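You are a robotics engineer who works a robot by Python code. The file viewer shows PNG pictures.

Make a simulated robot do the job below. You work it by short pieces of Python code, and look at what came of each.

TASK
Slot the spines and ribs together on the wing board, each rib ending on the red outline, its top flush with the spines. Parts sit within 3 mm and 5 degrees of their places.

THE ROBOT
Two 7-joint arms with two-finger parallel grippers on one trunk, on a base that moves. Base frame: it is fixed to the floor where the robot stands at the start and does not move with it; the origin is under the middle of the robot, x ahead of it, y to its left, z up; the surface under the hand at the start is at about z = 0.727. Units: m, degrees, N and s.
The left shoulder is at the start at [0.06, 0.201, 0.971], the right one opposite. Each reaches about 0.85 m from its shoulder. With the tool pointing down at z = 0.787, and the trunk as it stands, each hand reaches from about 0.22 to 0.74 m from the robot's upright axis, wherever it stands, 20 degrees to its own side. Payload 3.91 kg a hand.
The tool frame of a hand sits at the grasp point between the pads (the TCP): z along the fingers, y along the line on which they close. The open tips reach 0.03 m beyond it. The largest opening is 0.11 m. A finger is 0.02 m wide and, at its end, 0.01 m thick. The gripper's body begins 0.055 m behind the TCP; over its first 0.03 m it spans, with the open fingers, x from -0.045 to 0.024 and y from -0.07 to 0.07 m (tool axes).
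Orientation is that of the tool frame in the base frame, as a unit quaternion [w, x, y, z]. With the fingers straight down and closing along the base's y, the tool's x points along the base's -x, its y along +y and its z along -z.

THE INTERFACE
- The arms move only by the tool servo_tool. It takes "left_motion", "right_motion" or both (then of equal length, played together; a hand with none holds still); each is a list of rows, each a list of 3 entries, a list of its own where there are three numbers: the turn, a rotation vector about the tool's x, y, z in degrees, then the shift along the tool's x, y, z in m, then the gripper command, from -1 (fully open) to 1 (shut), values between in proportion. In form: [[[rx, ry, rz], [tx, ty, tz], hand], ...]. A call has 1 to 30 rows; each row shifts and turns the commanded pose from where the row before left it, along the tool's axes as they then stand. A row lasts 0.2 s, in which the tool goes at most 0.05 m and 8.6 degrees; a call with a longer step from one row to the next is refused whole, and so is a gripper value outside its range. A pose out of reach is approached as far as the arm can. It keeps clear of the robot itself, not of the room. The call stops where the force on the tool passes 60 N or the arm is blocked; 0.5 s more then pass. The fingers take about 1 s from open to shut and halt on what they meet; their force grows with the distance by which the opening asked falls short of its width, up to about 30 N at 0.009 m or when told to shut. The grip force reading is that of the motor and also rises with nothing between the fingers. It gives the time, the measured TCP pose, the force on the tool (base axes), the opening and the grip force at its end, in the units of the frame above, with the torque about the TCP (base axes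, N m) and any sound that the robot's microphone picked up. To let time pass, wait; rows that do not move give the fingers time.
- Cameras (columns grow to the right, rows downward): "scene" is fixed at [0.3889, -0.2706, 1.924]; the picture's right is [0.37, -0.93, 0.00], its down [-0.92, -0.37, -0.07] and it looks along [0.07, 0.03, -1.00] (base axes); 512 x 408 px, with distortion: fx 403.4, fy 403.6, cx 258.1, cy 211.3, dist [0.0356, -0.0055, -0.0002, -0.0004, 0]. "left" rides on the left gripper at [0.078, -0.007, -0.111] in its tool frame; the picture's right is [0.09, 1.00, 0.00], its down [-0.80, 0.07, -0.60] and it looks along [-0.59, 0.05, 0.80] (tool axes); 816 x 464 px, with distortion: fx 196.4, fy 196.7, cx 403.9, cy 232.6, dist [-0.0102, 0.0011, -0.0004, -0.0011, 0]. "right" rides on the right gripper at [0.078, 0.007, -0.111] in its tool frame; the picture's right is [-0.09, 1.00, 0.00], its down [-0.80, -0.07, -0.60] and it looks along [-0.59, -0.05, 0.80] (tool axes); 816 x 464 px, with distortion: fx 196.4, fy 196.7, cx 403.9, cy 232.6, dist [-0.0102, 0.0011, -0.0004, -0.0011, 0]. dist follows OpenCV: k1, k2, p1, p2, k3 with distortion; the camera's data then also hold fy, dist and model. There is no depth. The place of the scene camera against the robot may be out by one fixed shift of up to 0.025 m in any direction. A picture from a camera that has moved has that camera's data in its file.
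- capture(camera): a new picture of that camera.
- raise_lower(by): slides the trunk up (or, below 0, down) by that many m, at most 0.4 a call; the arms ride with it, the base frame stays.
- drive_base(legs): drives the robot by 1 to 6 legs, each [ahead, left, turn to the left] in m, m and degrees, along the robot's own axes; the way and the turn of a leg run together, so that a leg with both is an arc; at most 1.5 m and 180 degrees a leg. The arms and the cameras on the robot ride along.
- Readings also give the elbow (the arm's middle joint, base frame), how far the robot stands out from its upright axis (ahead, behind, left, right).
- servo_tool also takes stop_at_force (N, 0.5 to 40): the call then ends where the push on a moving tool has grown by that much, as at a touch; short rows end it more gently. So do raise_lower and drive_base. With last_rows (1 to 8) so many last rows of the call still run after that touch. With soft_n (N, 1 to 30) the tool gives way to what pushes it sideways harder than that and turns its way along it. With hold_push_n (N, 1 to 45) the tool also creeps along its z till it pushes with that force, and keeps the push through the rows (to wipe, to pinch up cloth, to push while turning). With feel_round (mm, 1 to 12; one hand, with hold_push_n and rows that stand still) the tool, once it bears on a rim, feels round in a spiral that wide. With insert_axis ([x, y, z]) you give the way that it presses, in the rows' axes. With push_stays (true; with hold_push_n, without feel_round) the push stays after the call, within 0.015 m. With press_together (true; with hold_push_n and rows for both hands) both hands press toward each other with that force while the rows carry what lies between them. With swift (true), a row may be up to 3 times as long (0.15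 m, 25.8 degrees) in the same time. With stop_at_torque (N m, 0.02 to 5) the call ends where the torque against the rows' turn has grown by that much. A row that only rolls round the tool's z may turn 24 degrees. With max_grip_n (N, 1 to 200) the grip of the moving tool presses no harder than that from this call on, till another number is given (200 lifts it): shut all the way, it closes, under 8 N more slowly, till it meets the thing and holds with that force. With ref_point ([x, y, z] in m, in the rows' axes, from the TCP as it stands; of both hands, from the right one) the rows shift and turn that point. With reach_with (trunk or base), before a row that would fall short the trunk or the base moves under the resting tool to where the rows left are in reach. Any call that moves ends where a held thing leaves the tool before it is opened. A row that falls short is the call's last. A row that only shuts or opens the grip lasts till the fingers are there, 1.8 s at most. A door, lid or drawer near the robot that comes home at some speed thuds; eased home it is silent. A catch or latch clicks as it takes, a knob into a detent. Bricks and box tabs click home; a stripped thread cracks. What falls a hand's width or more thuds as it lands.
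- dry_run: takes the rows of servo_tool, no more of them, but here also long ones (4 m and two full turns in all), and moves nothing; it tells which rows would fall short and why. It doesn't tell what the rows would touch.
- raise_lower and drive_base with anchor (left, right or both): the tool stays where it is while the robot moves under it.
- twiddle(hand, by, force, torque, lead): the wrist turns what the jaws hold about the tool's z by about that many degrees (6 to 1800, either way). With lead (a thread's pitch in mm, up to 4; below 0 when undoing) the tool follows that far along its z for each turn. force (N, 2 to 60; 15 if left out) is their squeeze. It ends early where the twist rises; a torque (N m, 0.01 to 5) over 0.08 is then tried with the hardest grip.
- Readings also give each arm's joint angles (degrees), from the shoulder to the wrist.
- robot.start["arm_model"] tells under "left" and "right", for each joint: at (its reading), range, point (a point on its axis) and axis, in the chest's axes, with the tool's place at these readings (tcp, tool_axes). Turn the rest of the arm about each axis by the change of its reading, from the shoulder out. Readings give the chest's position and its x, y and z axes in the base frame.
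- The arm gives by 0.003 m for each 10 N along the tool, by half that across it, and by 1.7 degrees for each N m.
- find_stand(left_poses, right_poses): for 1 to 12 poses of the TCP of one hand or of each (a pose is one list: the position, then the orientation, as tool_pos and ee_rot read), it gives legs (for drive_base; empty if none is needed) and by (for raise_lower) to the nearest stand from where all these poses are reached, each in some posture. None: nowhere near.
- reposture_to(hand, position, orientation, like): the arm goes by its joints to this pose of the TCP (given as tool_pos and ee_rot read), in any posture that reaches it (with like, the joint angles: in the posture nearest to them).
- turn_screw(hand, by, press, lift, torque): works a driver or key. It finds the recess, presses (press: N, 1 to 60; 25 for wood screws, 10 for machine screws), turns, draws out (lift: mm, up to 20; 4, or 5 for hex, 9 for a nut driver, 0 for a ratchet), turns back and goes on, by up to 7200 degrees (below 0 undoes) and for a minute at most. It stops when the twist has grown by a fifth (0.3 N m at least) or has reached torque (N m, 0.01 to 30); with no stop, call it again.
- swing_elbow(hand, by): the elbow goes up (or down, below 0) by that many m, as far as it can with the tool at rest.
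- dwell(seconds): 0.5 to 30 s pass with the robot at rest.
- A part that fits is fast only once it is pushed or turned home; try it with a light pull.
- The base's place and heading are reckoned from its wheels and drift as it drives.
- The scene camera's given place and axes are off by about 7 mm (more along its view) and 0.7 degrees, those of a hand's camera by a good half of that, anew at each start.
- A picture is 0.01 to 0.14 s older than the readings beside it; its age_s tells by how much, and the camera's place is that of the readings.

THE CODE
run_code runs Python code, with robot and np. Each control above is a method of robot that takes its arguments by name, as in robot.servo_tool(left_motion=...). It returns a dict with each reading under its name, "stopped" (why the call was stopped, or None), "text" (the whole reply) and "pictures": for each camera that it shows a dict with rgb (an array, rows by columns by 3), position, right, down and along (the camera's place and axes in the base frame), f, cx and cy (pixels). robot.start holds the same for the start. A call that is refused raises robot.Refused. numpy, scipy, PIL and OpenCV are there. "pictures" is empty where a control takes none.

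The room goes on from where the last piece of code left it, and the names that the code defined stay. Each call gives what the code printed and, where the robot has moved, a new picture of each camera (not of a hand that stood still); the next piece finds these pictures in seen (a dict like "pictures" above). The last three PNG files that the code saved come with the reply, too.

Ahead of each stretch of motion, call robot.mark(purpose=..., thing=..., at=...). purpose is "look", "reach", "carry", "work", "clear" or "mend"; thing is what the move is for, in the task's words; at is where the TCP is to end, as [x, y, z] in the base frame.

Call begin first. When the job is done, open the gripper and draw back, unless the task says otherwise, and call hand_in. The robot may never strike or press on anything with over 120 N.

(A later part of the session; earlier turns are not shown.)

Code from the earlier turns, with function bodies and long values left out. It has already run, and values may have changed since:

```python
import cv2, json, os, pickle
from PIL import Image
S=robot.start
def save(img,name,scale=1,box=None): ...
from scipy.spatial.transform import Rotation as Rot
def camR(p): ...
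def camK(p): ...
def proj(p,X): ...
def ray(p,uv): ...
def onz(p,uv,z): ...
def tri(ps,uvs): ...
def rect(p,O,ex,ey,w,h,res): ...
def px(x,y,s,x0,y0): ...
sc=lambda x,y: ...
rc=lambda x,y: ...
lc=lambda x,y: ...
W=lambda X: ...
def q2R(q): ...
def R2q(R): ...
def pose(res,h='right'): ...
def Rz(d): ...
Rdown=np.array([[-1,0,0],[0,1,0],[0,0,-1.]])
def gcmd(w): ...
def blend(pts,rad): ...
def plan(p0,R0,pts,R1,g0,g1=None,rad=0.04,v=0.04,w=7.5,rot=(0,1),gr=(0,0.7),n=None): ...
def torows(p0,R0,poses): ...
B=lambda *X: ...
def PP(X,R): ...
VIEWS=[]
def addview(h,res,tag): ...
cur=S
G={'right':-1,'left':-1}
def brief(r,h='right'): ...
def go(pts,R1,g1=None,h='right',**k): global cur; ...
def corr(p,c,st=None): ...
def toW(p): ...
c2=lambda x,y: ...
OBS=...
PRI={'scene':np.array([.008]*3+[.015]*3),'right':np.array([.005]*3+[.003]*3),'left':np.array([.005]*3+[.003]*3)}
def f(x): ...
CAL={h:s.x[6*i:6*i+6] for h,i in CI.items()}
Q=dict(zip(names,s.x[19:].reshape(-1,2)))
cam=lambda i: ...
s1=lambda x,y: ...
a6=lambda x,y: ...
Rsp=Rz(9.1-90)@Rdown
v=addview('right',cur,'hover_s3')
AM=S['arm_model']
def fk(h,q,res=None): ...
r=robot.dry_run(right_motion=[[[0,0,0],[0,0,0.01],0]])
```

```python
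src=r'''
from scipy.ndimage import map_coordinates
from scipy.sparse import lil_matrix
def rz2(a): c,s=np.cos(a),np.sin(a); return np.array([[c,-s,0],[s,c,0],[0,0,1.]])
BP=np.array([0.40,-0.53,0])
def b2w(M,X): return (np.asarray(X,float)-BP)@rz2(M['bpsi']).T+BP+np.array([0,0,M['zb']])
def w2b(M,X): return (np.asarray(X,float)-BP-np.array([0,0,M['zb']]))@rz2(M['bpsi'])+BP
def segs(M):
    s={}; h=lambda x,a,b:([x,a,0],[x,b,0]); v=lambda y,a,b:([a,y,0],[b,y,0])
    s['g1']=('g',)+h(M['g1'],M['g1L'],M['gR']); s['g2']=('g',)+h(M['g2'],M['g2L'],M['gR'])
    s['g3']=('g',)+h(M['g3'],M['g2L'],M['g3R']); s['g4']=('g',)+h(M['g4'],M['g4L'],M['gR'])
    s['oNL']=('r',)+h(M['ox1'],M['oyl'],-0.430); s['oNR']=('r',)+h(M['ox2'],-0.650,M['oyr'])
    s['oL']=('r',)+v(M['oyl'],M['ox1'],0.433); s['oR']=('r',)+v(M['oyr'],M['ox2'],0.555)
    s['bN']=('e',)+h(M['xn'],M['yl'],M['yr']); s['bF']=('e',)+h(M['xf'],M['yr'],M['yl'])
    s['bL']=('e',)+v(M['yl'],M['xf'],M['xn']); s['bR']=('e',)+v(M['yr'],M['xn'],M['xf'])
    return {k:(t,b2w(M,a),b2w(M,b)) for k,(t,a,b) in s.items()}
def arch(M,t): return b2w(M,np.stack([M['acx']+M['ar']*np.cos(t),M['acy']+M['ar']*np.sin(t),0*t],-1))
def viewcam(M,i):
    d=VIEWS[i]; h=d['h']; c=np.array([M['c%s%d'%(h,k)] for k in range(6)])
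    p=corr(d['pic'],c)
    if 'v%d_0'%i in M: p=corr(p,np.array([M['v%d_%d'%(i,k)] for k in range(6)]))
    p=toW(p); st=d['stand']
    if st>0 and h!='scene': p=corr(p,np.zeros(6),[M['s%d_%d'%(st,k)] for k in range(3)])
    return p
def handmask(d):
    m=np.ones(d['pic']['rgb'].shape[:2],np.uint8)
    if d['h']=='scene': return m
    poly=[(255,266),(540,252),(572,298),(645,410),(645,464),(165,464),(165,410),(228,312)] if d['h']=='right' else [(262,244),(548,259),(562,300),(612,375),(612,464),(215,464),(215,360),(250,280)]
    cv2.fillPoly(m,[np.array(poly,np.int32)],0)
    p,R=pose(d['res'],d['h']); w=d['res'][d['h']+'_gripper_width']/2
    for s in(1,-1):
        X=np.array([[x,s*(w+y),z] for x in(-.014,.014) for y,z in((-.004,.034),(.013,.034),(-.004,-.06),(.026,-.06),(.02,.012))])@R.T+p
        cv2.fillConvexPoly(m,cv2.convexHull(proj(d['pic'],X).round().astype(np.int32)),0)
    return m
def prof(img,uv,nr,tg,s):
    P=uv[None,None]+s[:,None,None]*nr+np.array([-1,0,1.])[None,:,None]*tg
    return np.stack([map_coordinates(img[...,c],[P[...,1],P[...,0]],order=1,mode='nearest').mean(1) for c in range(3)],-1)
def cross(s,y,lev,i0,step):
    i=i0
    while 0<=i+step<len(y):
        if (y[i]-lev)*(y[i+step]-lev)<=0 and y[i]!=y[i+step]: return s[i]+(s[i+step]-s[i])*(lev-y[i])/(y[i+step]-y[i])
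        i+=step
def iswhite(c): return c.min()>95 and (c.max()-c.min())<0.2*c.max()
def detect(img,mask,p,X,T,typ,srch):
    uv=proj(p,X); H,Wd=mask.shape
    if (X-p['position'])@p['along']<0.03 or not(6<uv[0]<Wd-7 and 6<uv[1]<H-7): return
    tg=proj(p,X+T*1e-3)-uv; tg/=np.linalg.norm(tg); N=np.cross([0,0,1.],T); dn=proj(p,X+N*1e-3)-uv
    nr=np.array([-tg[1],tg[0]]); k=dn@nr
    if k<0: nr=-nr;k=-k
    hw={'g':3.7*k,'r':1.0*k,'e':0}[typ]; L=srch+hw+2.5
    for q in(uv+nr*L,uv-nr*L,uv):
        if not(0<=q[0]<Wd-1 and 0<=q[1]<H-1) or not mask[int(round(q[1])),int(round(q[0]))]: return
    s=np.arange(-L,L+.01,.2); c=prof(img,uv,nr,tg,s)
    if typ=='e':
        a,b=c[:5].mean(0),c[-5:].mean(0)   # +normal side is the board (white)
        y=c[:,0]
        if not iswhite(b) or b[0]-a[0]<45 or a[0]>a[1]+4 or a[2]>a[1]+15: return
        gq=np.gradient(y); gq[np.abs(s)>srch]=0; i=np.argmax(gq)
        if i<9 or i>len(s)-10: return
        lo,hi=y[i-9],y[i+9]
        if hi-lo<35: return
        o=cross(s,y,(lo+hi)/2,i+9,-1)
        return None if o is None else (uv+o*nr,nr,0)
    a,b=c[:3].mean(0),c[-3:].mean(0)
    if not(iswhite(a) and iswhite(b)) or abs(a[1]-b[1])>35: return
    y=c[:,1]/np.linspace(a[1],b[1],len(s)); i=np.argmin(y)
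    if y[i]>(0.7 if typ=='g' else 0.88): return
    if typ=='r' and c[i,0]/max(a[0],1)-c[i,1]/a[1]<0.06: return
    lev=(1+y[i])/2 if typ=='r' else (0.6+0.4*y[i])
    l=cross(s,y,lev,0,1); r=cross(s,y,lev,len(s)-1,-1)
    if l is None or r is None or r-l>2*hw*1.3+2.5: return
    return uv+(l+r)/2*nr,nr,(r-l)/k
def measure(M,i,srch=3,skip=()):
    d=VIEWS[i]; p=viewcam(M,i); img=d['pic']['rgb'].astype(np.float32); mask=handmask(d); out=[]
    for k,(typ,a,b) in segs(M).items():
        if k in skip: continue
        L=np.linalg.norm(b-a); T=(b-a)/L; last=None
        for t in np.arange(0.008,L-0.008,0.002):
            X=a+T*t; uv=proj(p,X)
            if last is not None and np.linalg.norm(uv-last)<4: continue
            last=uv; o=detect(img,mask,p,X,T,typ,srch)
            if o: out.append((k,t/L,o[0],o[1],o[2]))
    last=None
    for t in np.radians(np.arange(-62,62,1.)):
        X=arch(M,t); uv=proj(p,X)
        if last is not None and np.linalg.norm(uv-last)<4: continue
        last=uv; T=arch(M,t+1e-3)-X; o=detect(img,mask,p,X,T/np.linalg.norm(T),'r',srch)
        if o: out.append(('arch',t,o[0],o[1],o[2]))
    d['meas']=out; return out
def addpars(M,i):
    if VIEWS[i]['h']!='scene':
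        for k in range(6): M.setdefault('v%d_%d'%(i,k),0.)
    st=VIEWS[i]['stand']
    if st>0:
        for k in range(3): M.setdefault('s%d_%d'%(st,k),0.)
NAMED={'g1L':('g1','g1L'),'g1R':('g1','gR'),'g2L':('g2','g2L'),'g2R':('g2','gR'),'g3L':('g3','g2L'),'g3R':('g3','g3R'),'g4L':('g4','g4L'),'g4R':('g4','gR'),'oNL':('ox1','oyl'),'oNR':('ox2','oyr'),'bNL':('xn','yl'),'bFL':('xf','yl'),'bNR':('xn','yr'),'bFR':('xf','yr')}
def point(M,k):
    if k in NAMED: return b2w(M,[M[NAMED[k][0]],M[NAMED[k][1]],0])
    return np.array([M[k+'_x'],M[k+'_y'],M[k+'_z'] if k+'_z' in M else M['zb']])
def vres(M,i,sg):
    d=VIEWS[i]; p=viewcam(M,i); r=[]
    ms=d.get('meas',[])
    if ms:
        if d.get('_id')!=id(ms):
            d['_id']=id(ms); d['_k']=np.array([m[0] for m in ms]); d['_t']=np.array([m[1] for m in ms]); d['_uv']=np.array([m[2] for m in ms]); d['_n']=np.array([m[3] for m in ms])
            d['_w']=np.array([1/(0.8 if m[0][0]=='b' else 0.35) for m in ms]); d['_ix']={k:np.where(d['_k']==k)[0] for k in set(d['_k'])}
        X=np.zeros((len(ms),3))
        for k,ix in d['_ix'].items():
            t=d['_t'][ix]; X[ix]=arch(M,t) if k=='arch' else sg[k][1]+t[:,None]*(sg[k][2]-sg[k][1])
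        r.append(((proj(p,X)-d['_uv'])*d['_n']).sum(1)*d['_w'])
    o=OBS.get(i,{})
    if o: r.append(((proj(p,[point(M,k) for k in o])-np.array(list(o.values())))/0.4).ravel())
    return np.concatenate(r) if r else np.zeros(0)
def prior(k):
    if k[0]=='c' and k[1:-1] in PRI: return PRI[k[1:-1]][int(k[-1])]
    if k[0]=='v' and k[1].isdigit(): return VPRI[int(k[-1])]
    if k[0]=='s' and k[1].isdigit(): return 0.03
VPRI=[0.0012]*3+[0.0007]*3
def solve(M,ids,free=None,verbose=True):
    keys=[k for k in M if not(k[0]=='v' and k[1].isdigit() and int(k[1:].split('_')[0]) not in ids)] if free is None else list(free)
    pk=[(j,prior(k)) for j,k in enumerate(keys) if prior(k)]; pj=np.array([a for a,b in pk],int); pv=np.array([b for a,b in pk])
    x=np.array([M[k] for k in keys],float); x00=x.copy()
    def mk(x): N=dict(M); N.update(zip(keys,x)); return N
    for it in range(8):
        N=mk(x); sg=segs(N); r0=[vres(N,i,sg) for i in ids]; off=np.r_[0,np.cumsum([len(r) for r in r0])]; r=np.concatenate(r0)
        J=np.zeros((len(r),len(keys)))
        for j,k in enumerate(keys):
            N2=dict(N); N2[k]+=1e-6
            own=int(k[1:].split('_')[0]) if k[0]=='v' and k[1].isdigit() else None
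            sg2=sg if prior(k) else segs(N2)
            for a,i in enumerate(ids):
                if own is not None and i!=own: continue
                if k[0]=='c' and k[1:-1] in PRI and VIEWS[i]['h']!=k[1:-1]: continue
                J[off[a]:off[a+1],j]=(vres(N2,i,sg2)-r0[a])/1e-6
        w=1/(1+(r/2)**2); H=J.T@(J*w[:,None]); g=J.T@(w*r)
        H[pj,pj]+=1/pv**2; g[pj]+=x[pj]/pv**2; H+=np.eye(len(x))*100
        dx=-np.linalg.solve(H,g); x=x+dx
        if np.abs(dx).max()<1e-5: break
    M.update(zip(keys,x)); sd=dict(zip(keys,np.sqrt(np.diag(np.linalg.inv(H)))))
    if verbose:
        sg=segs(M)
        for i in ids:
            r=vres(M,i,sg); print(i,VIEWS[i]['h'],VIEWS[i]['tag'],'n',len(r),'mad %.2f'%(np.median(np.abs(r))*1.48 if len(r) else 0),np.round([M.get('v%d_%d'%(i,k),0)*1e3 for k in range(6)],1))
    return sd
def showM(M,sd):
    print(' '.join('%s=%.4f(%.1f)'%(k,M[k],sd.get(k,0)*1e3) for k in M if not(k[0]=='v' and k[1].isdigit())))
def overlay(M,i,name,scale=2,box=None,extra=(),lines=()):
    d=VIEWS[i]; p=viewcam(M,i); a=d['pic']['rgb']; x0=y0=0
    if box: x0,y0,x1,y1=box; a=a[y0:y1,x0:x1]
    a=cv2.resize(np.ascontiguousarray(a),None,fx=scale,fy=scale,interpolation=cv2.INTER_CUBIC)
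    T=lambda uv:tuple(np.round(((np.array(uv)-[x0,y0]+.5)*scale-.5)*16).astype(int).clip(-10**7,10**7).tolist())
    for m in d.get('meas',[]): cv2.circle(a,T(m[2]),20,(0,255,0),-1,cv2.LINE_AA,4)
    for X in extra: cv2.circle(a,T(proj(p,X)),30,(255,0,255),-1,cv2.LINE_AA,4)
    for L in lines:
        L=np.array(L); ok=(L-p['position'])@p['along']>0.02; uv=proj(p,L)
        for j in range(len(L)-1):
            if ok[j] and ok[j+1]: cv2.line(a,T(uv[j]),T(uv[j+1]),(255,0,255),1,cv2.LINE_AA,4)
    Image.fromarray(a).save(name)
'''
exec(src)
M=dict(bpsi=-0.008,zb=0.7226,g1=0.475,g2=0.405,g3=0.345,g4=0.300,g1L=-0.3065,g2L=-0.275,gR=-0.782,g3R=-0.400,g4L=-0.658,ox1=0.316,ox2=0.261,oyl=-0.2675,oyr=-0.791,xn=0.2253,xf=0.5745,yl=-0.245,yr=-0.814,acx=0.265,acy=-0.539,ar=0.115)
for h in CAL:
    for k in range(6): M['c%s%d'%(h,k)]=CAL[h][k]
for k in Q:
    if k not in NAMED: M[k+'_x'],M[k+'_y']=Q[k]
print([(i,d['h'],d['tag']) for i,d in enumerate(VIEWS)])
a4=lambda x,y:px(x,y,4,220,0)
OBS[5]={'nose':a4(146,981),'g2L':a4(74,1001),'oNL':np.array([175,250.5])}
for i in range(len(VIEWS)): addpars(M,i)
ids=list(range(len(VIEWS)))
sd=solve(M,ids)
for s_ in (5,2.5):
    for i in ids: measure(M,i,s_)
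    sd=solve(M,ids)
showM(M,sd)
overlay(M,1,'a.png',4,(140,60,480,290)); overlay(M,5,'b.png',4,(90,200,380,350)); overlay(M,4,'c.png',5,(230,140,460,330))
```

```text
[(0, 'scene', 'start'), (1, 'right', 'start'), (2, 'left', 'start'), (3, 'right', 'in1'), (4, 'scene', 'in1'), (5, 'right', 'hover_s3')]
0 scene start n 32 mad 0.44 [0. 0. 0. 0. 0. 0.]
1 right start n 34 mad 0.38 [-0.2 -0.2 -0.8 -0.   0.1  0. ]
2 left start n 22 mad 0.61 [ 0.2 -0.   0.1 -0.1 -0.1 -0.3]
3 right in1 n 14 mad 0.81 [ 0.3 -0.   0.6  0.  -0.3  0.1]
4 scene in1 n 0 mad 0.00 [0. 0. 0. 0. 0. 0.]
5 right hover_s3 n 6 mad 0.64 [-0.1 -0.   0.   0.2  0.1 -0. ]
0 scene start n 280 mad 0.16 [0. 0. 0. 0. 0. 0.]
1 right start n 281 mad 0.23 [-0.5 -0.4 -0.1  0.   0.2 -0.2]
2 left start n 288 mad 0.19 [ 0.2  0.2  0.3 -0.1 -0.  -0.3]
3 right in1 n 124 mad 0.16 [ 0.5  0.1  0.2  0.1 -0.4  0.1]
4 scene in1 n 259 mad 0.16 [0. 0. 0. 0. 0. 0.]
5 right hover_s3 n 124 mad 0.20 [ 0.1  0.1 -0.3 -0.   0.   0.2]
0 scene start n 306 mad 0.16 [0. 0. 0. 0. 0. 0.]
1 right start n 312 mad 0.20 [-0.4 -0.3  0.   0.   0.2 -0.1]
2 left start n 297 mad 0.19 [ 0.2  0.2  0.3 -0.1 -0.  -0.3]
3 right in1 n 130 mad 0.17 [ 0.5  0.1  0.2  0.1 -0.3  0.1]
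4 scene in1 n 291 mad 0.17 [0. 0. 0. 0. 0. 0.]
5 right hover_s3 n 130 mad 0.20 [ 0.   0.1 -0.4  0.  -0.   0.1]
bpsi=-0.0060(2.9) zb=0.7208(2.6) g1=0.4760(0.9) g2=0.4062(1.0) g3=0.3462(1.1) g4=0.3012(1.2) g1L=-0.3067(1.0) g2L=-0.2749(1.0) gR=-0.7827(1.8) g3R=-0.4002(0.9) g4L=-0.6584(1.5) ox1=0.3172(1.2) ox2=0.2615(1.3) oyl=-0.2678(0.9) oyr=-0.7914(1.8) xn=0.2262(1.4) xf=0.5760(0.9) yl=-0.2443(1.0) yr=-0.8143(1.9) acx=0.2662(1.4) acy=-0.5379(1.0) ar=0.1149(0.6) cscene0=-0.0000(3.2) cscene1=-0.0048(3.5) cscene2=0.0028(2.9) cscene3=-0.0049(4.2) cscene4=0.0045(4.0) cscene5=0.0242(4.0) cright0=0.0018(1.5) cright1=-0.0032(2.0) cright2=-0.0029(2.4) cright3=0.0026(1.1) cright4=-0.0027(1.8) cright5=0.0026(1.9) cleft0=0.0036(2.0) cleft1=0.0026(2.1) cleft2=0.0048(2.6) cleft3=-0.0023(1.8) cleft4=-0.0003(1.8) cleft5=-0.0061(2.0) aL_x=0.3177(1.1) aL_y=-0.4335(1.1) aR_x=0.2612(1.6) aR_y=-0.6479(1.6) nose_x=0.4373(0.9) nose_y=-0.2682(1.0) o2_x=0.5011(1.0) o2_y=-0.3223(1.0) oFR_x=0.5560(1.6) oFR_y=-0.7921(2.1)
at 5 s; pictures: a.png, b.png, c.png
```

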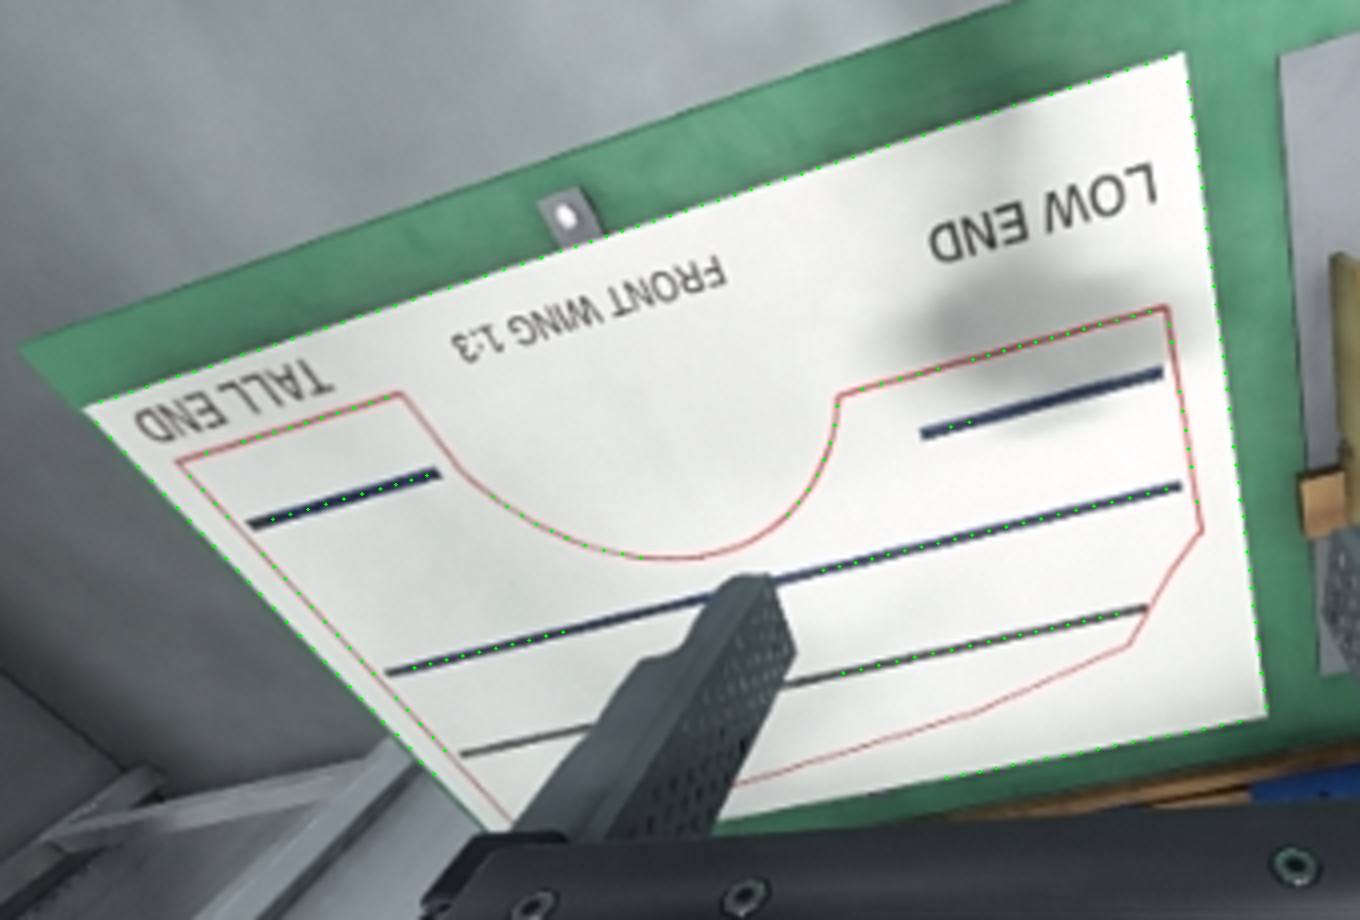

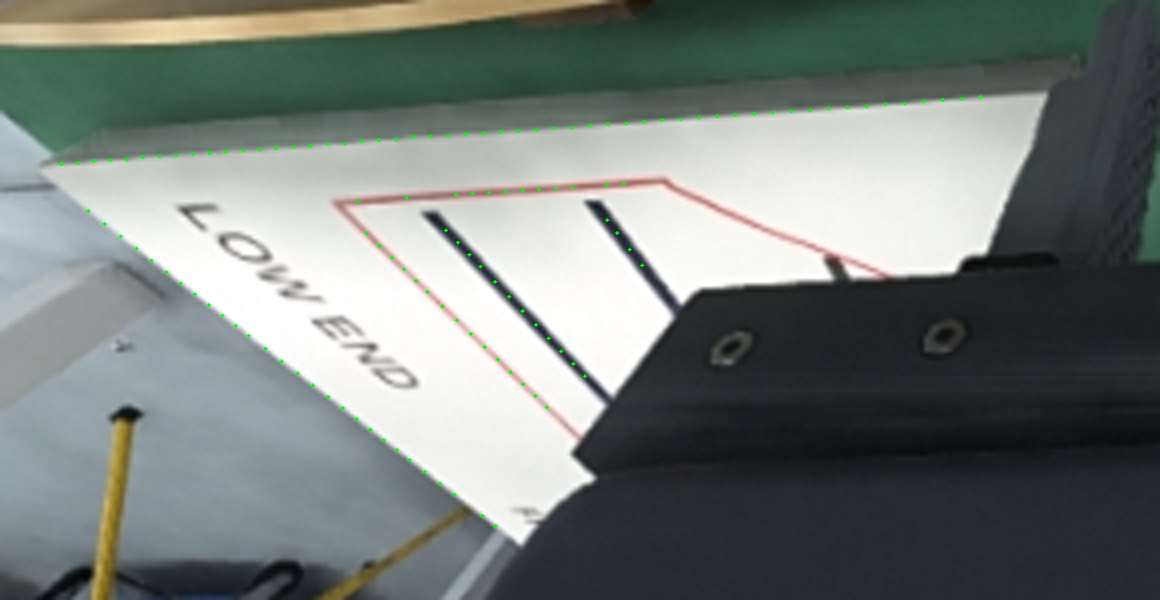

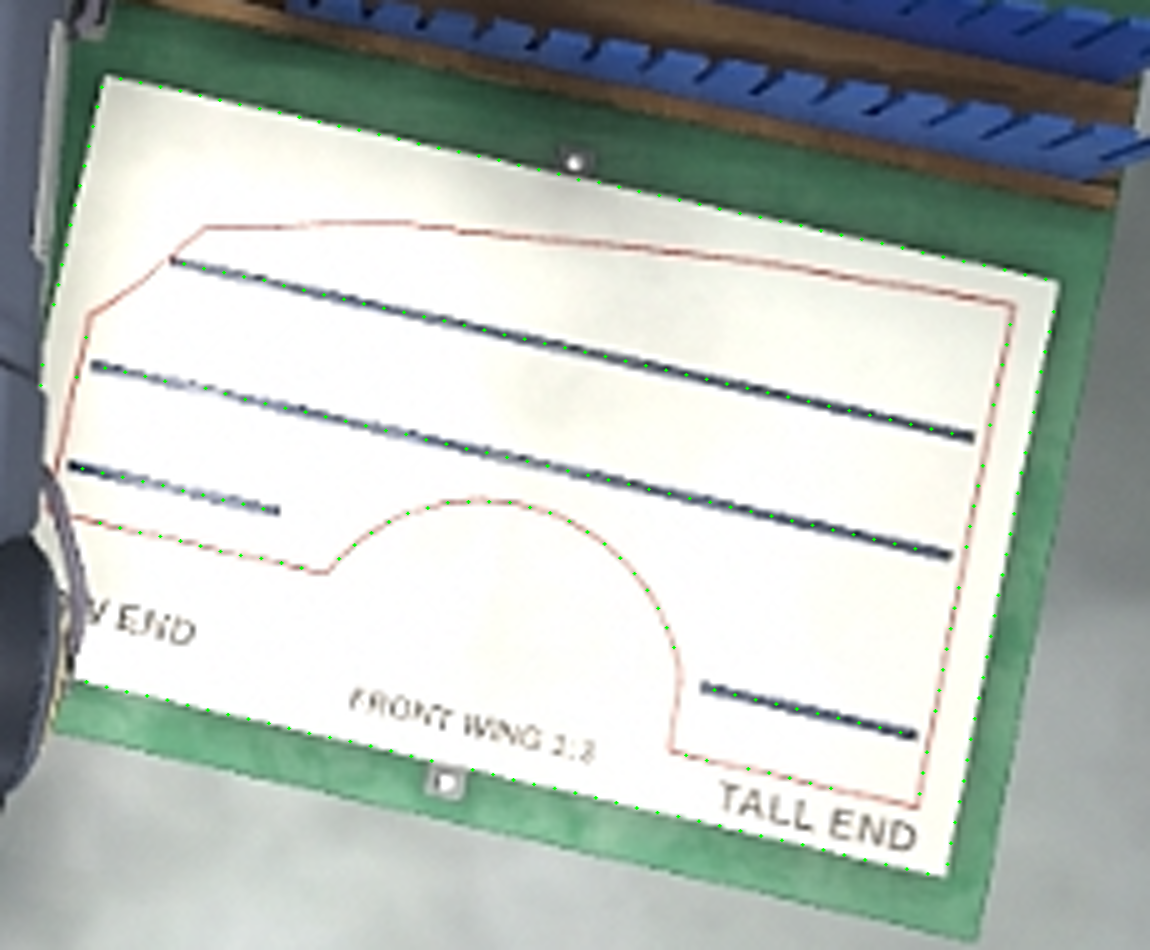

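```python
cam=lambda i:viewcam(M,i)
A=[(326,153),(320,285),(311,422),(301,479),(294,599),(290,640),(284,752),(279,800),(276,840)]
Bq=[(724,469),(734,591),(741.5,696),(747,747),(753.5,835),(757.5,879),(763,954),(766.5,994),(768.5,1019)]
for a,b in zip(A,Bq): print(tri([cam(3),cam(5)],[a6(*a),a4(*b)]))
print('cam',cam(5)['position'],'tcp',W(cur['right_tool_pos']))
# fingers in the tool frame (camera mount as fitted)
MR=np.mean([camR(d['pic'])@pose(d['res'])[1] for d in VIEWS if d['h']=='right'],0); U,_,Vt=np.linalg.svd(MR); MR=U@Vt
MT=np.array([0.078,0.007,-0.111])
def toolcam(M):
    p=dict(VIEWS[1]['pic']); p['position']=MT; p['right'],p['down'],p['along']=MR
    return corr(p,np.array([M['cright%d'%k] for k in range(6)]))
tc=toolcam(M); print(tc['position'])
def drawfingers(i,name,scale,box):
    d=VIEWS[i]; w=d['res']['right_gripper_width']/2; x0,y0,x1,y1=box
    a=cv2.resize(np.ascontiguousarray(d['pic']['rgb'][y0:y1,x0:x1]),None,fx=scale,fy=scale,interpolation=cv2.INTER_CUBIC)
    a=np.clip(a.astype(float)*1.5,0,255).astype(np.uint8)
    T=lambda uv:tuple(np.round(((np.array(uv)-[x0,y0]+.5)*scale-.5)*16).astype(int).tolist())
    for s in(1,-1):
        for L in ([[.01,s*w,-.04],[.01,s*w,.03],[.01,s*(w+.01),.03],[.01,s*(w+.01),-.0]],[[.01,s*w,.03],[-.01,s*w,.03],[-.01,s*w,-.04]]):
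            uv=proj(toolcam(M),np.array(L))
            for j in range(len(L)-1): cv2.line(a,T(uv[j]),T(uv[j+1]),(255,0,255),1,cv2.LINE_AA,4)
    Image.fromarray(a).save(name)
drawfingers(1,'a.png',6,(260,180,550,285)); drawfingers(3,'b.png',10,(315,185,485,275))
```

```text
(array([ 0.6436, -0.1383,  0.745 ]), [array([0.02, 0.11]), array([-0.05, -0.14])])
(array([ 0.6433, -0.1584,  0.7515]), [array([0.23, 0.71]), array([-0.44, -0.9 ])])
(array([ 0.6433, -0.1799,  0.7536]), [array([-0.04, -0.08]), array([0.06, 0.1 ])])
(array([ 0.643 , -0.1908,  0.7535]), [array([0.33, 0.57]), array([-0.5 , -0.72])])
(array([ 0.6431, -0.2128,  0.7553]), [array([-0.01, -0.02]), array([0.02, 0.02])])
(array([ 0.6425, -0.2205,  0.7607]), [array([0.65, 0.78]), array([-0.88, -1.  ])])
(array([ 0.6428, -0.244 ,  0.7611]), [array([0.04, 0.04]), array([-0.05, -0.06])])
(array([ 0.6425, -0.2545,  0.7638]), [array([0.34, 0.33]), array([-0.43, -0.44])])
(array([ 0.6426, -0.2643,  0.7632]), [array([0.1 , 0.09]), array([-0.12, -0.12])])
cam [ 0.6486 -0.1213  0.9189] tcp [ 0.6383 -0.2015  0.8144]
[ 0.0784  0.0096 -0.1073]
at 5 s; pictures: a.png, b.png
```

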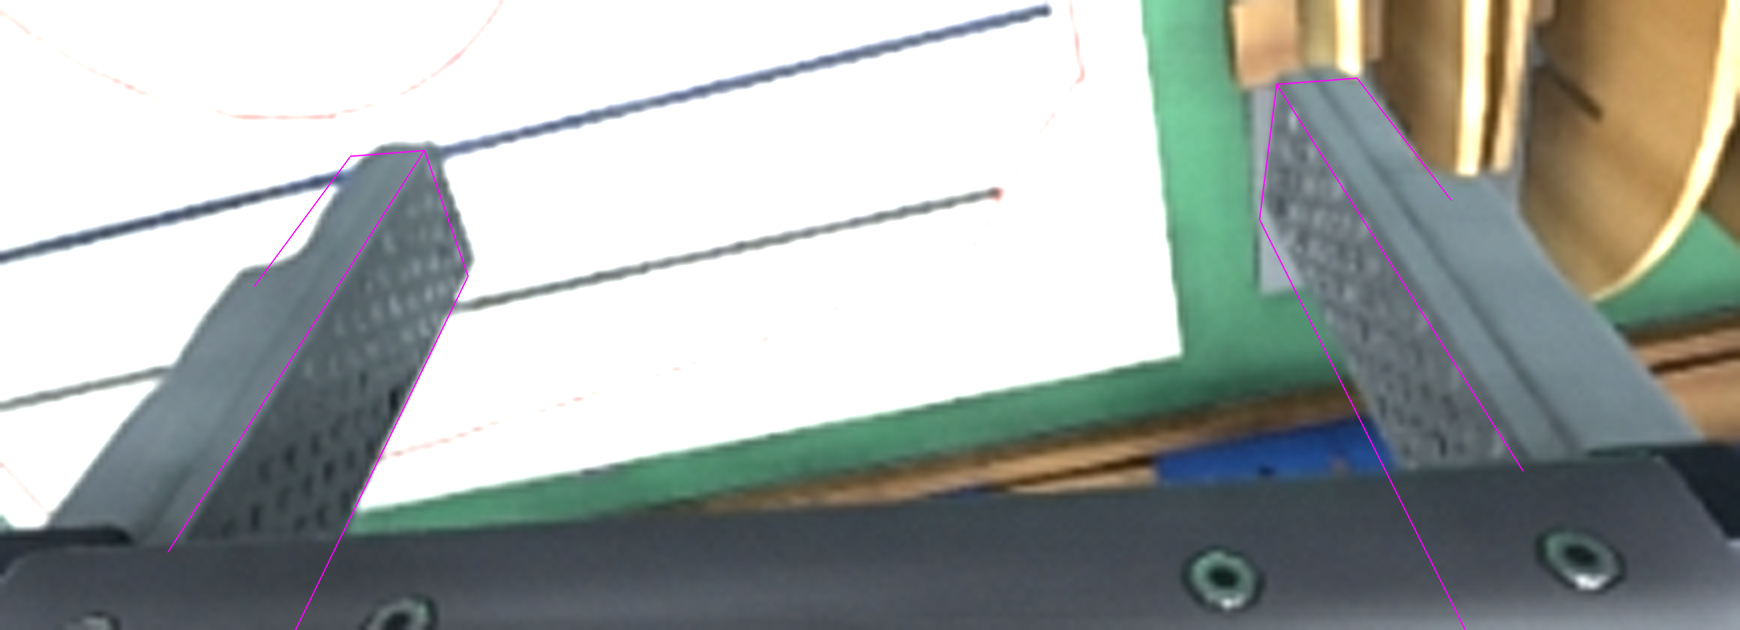

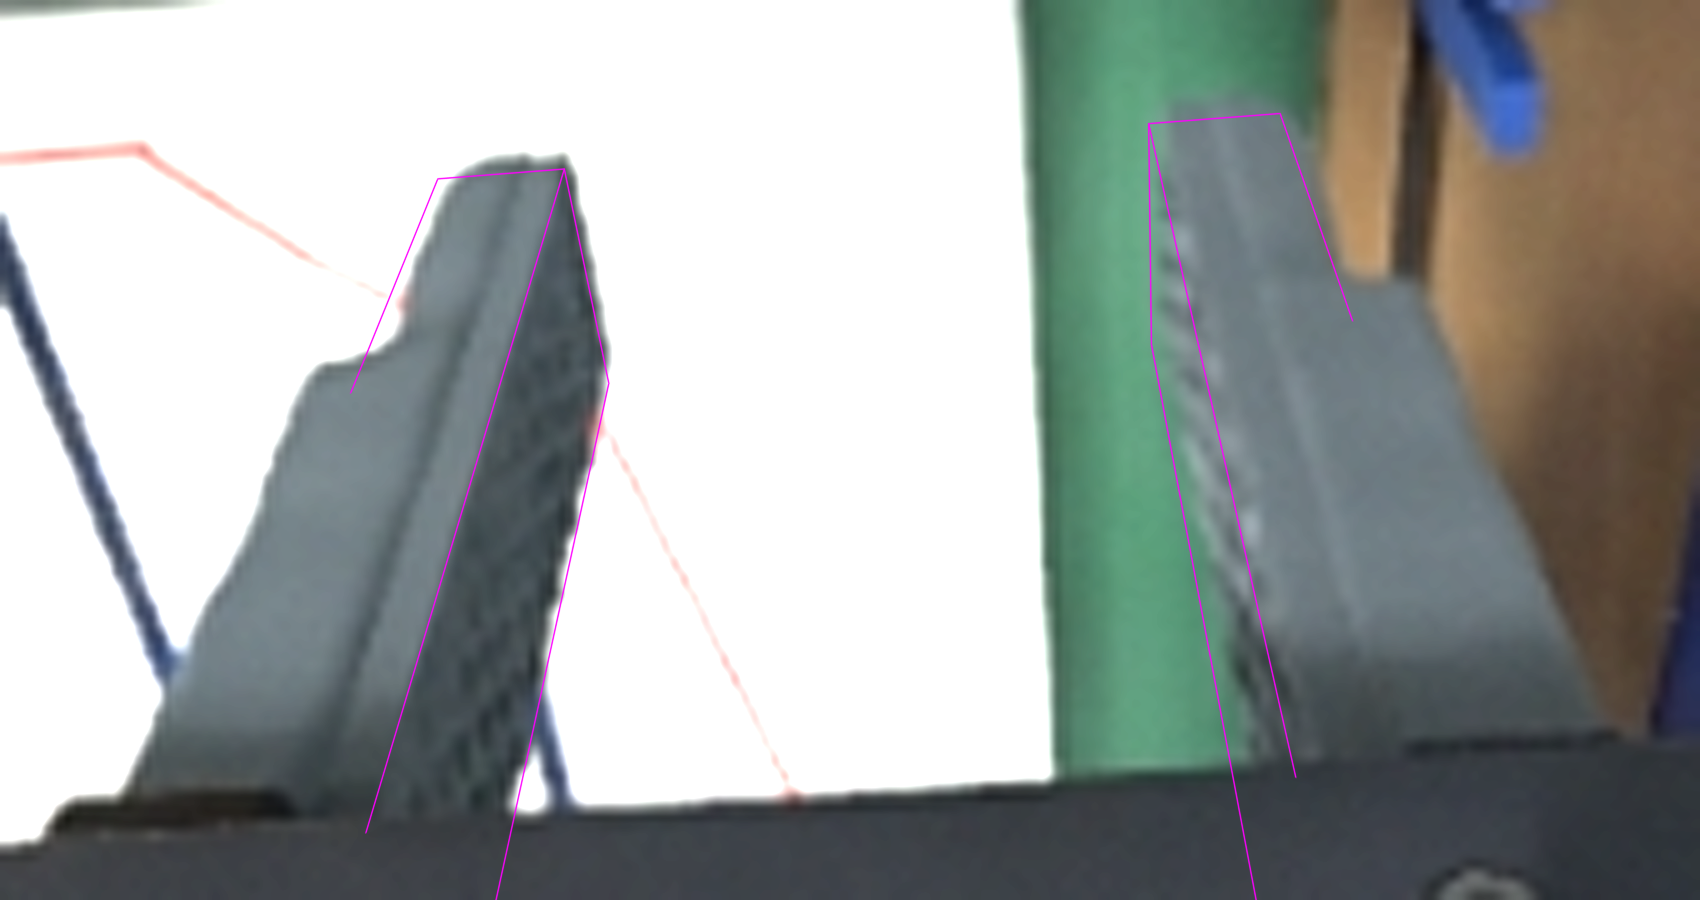

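```python
def mountR(az,pit):
    a,b=np.radians([az,pit]); r=np.array([-np.sin(a),np.cos(a),0]); al=np.array([-np.cos(a)*np.sin(b),-np.sin(a)*np.sin(b),np.cos(b)]); return np.array([r,np.cross(al,r),al])
MR=mountR(5.03,36.42); MT=np.array([0.078,0.0069,-0.1108]); print(MR)
def tcp_of(pic):
    R=camR(pic).T@MR; return pic['position']-R@MT,R
LOG=[]
def tcp():
    return tcp_of(robot.capture(camera='right')['pictures']['right'])
def run(rows,tgt=None,**sk):
    global cur
    cur=robot.servo_tool(right_motion=rows,**sk); G['right']=rows[-1][2]
    p,R=tcp(); pr_,Rr=pose(cur); LOG.append((p,R,pr_,Rr))
    print('t %.1f'%cur['time'],'stop',cur['stopped'],'| W',W(p),'read-cam',(W(pr_-p)*1e3).round(1),'F',W(cur['right_contact_force']).round(1),'T',W(cur['right_wrist_torque']).round(2),'w',cur['right_gripper_width'],'gf',cur['right_grip_force'])
    if tgt is not None: print('   rows',len(rows),'err mm',(W(p-tgt[0])*1e3).round(1),'deg',W(np.degrees(Rot.from_matrix(R@tgt[1].T).as_rotvec())).round(2),'j',cur['right_joint angles'],'chest z',cur['chest position'][2])
    ex=[l for l in cur['text'].split('\n') if not l.startswith(('time','left_','right_','trunk t','robot x','stands','chest','right joints'))]
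    if ex: print('   ',ex)
    return cur
def go(pts,R1,g1=None,tail=(),**k):
    sk={a:k.pop(a) for a in list(k) if a in('stop_at_force','soft_n','max_grip_n','hold_push_n')}
    p0,R0=tcp()
    rows=torows(p0,R0,plan(p0,R0,pts,R1,G['right'],g1,**k))
    rows+=[[[0,0,0],[0,0,0],rows[-1][2] if g is None else g] for g in tail]
    return run(rows,(pts[-1],R1),**sk)
Rsp=Rz(9.6-0.34-90)@Rdown
robot.mark(purpose='reach',thing='low short spine',at=B(0.643,-0.2013,0.766).tolist())
go([B(0.643,-0.2013,0.766)],Rsp,gcmd(0.022),v=0.018)
v=addview('right',cur,'pre_s3')
run([[[0,0,0],[0,0,0],1]])
v2=addview('right',cur,'grip_s3')
save(v['pic']['rgb'],'a.png',5,(330,60,480,280)); save(v2['pic']['rgb'],'b.png',5,(330,60,480,280))
```

```text
[[-0.0877  0.9961  0.    ]
 [-0.8016 -0.0706 -0.5937]
 [-0.5914 -0.0521  0.8047]]
t 6.3 stop None | W [ 0.6443 -0.2019  0.7668] read-cam [-1.1 -0.3 -1.1] F [-0.1  0.2 -0.2] T [ 0.01 -0.   -0.01] w 0.0222 gf 0.2
   rows 4 err mm [ 1.3 -0.6  0.8] deg [-0.02  0.23 -0.46] j [-11.6, 75.5, -6.4, 37.2, -14.2, 71.5, 96.0] chest z 0.9711
t 7.1 stop None | W [ 0.6446 -0.2024  0.7673] read-cam [-1.1 -0.3 -1.1] F [-0.   0.5  0.1] T [-0.02  0.03 -0.01] w 0.0051 gf 30.0
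at 7 s; pictures: scene, right, a.png, b.png
```

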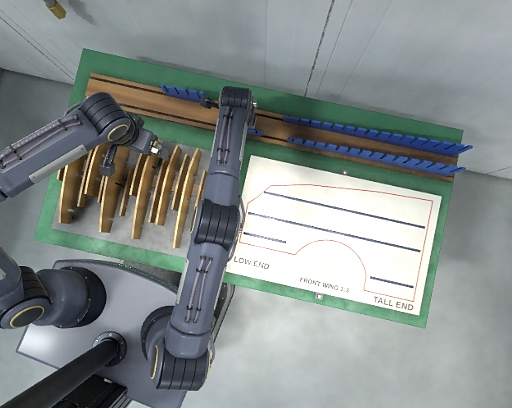

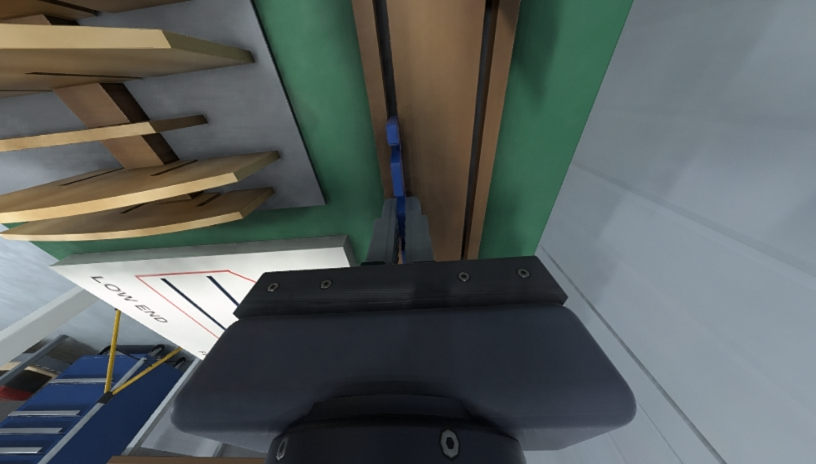

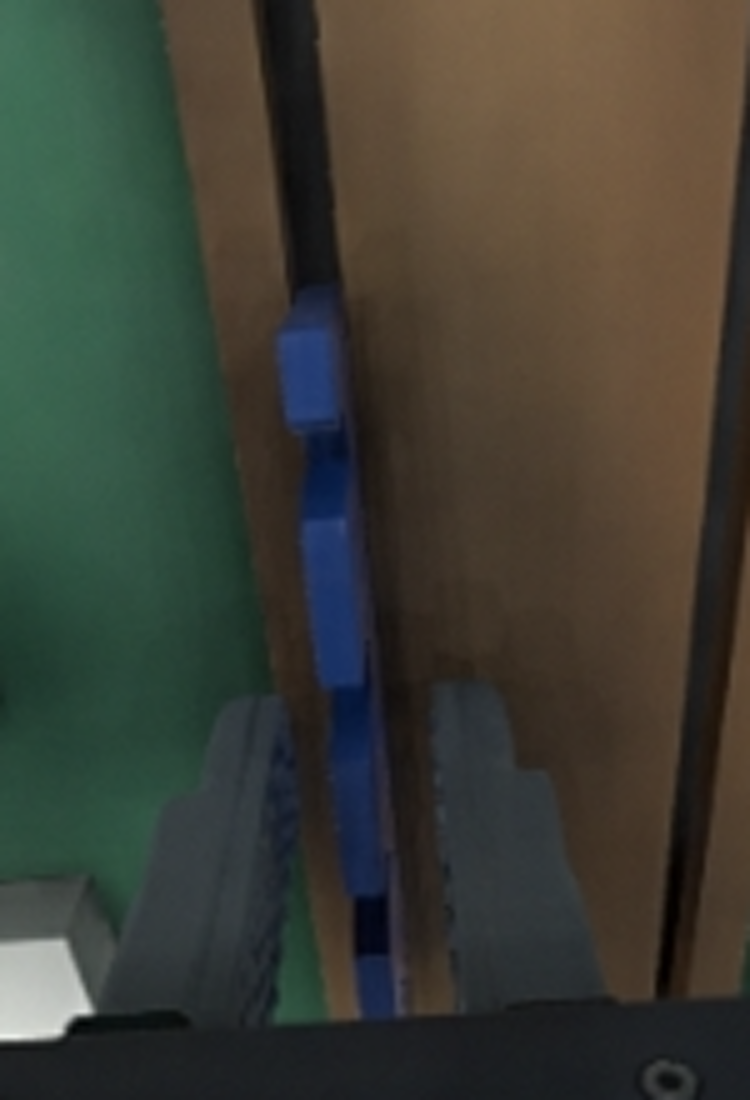

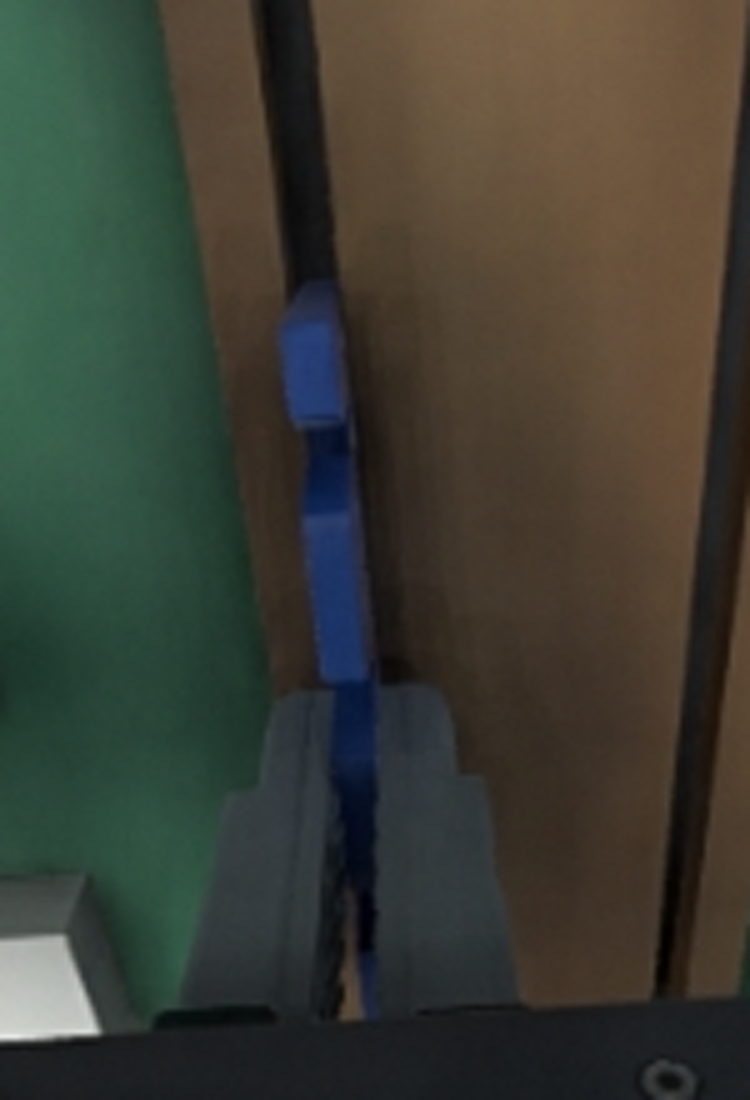

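```python
PG,RG=tcp()
tg=b2w(M,[M['g3'],(M['g2L']+M['g3R'])/2,0]); print(tg)
robot.mark(purpose='carry',thing='low short spine',at=B(tg[0],tg[1],0.767).tolist())
pW=W(PG)
go([B(pW[0],pW[1],0.87),B(tg[0],tg[1],0.87),B(tg[0],tg[1],0.805)],Rsp,rad=[0.06,0.05])
v=addview('right',cur,'hover_g3'); i=len(VIEWS)-1
for j in range(i-2,i+1): addpars(M,j)
ids=list(range(len(VIEWS)))
for s_ in (5,2.5):
    for j in range(i-2,i+1): measure(M,j,s_,skip=('g3',))
    sd=solve(M,ids,verbose=s_<3)
showM(M,sd)
overlay(M,i,'a.png',4,(230,30,630,290)); save(v['pic']['rgb'],'b.png',8,(350,90,450,270))
```

```text
[ 0.3474 -0.3372  0.7208]
t 10.1 stop None | W [ 0.3468 -0.3367  0.8048] read-cam [-1.6 -1.  -1. ] F [ 0.3 -0.1  0.8] T [ 0.01  0.03 -0.02] w 0.0047 gf 30.3
   rows 13 err mm [-0.5  0.5 -0.2] deg [ 0.08  0.   -0.01] j [-2.1, 26.0, -14.0, 115.8, -22.7, 37.3, 88.3] chest z 0.9715
0 scene start n 306 mad 0.17 [0. 0. 0. 0. 0. 0.]
1 right start n 312 mad 0.19 [-0.8 -0.2  0.6  0.1  0.6 -0.6]
2 left start n 297 mad 0.23 [ 0.2  0.1  0.3 -0.2  0.  -0.3]
3 right in1 n 130 mad 0.20 [ 0.   0.4  0.5  0.8  0.2 -0.2]
4 scene in1 n 291 mad 0.16 [0. 0. 0. 0. 0. 0.]
5 right hover_s3 n 130 mad 0.24 [-0.3  0.1 -0.2  0.   0.7  0.3]
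6 right pre_s3 n 120 mad 0.26 [ 0.7 -0.3 -0.  -0.6 -0.6  0.1]
7 right grip_s3 n 122 mad 0.27 [ 0.7 -0.1  0.1 -0.5 -0.6  0.2]
8 right hover_g3 n 255 mad 0.22 [-0.3 -0.2 -1.1  0.5 -0.5  0.4]
bpsi=-0.0073(2.0) zb=0.7217(2.2) g1=0.4762(0.8) g2=0.4065(0.8) g3=0.3466(0.8) g4=0.3016(0.8) g1L=-0.3073(0.9) g2L=-0.2755(0.8) gR=-0.7830(1.3) g3R=-0.4007(0.8) g4L=-0.6586(1.2) ox1=0.3175(0.8) ox2=0.2620(0.8) oyl=-0.2683(0.7) oyr=-0.7917(1.2) xn=0.2267(0.9) xf=0.5762(0.8) yl=-0.2451(0.7) yr=-0.8146(1.3) acx=0.2665(1.0) acy=-0.5382(0.8) ar=0.1149(0.5) cscene0=0.0001(3.2) cscene1=-0.0037(3.4) cscene2=0.0041(2.0) cscene3=-0.0055(4.1) cscene4=0.0041(3.9) cscene5=0.0247(3.0) cright0=0.0016(0.9) cright1=-0.0049(1.3) cright2=-0.0029(1.7) cright3=0.0028(0.8) cright4=-0.0025(1.5) cright5=0.0035(1.8) cleft0=0.0027(1.9) cleft1=0.0020(1.8) cleft2=0.0058(2.0) cleft3=-0.0031(1.2) cleft4=0.0006(1.6) cleft5=-0.0061(1.9) aL_x=0.3182(0.8) aL_y=-0.4337(0.9) aR_x=0.2615(1.1) aR_y=-0.6480(1.3) nose_x=0.4378(0.8) nose_y=-0.2688(0.8) o2_x=0.5015(0.9) o2_y=-0.3230(0.9) oFR_x=0.5559(1.3) oFR_y=-0.7926(1.6)
at 10 s; pictures: scene, right, a.png, b.png
```

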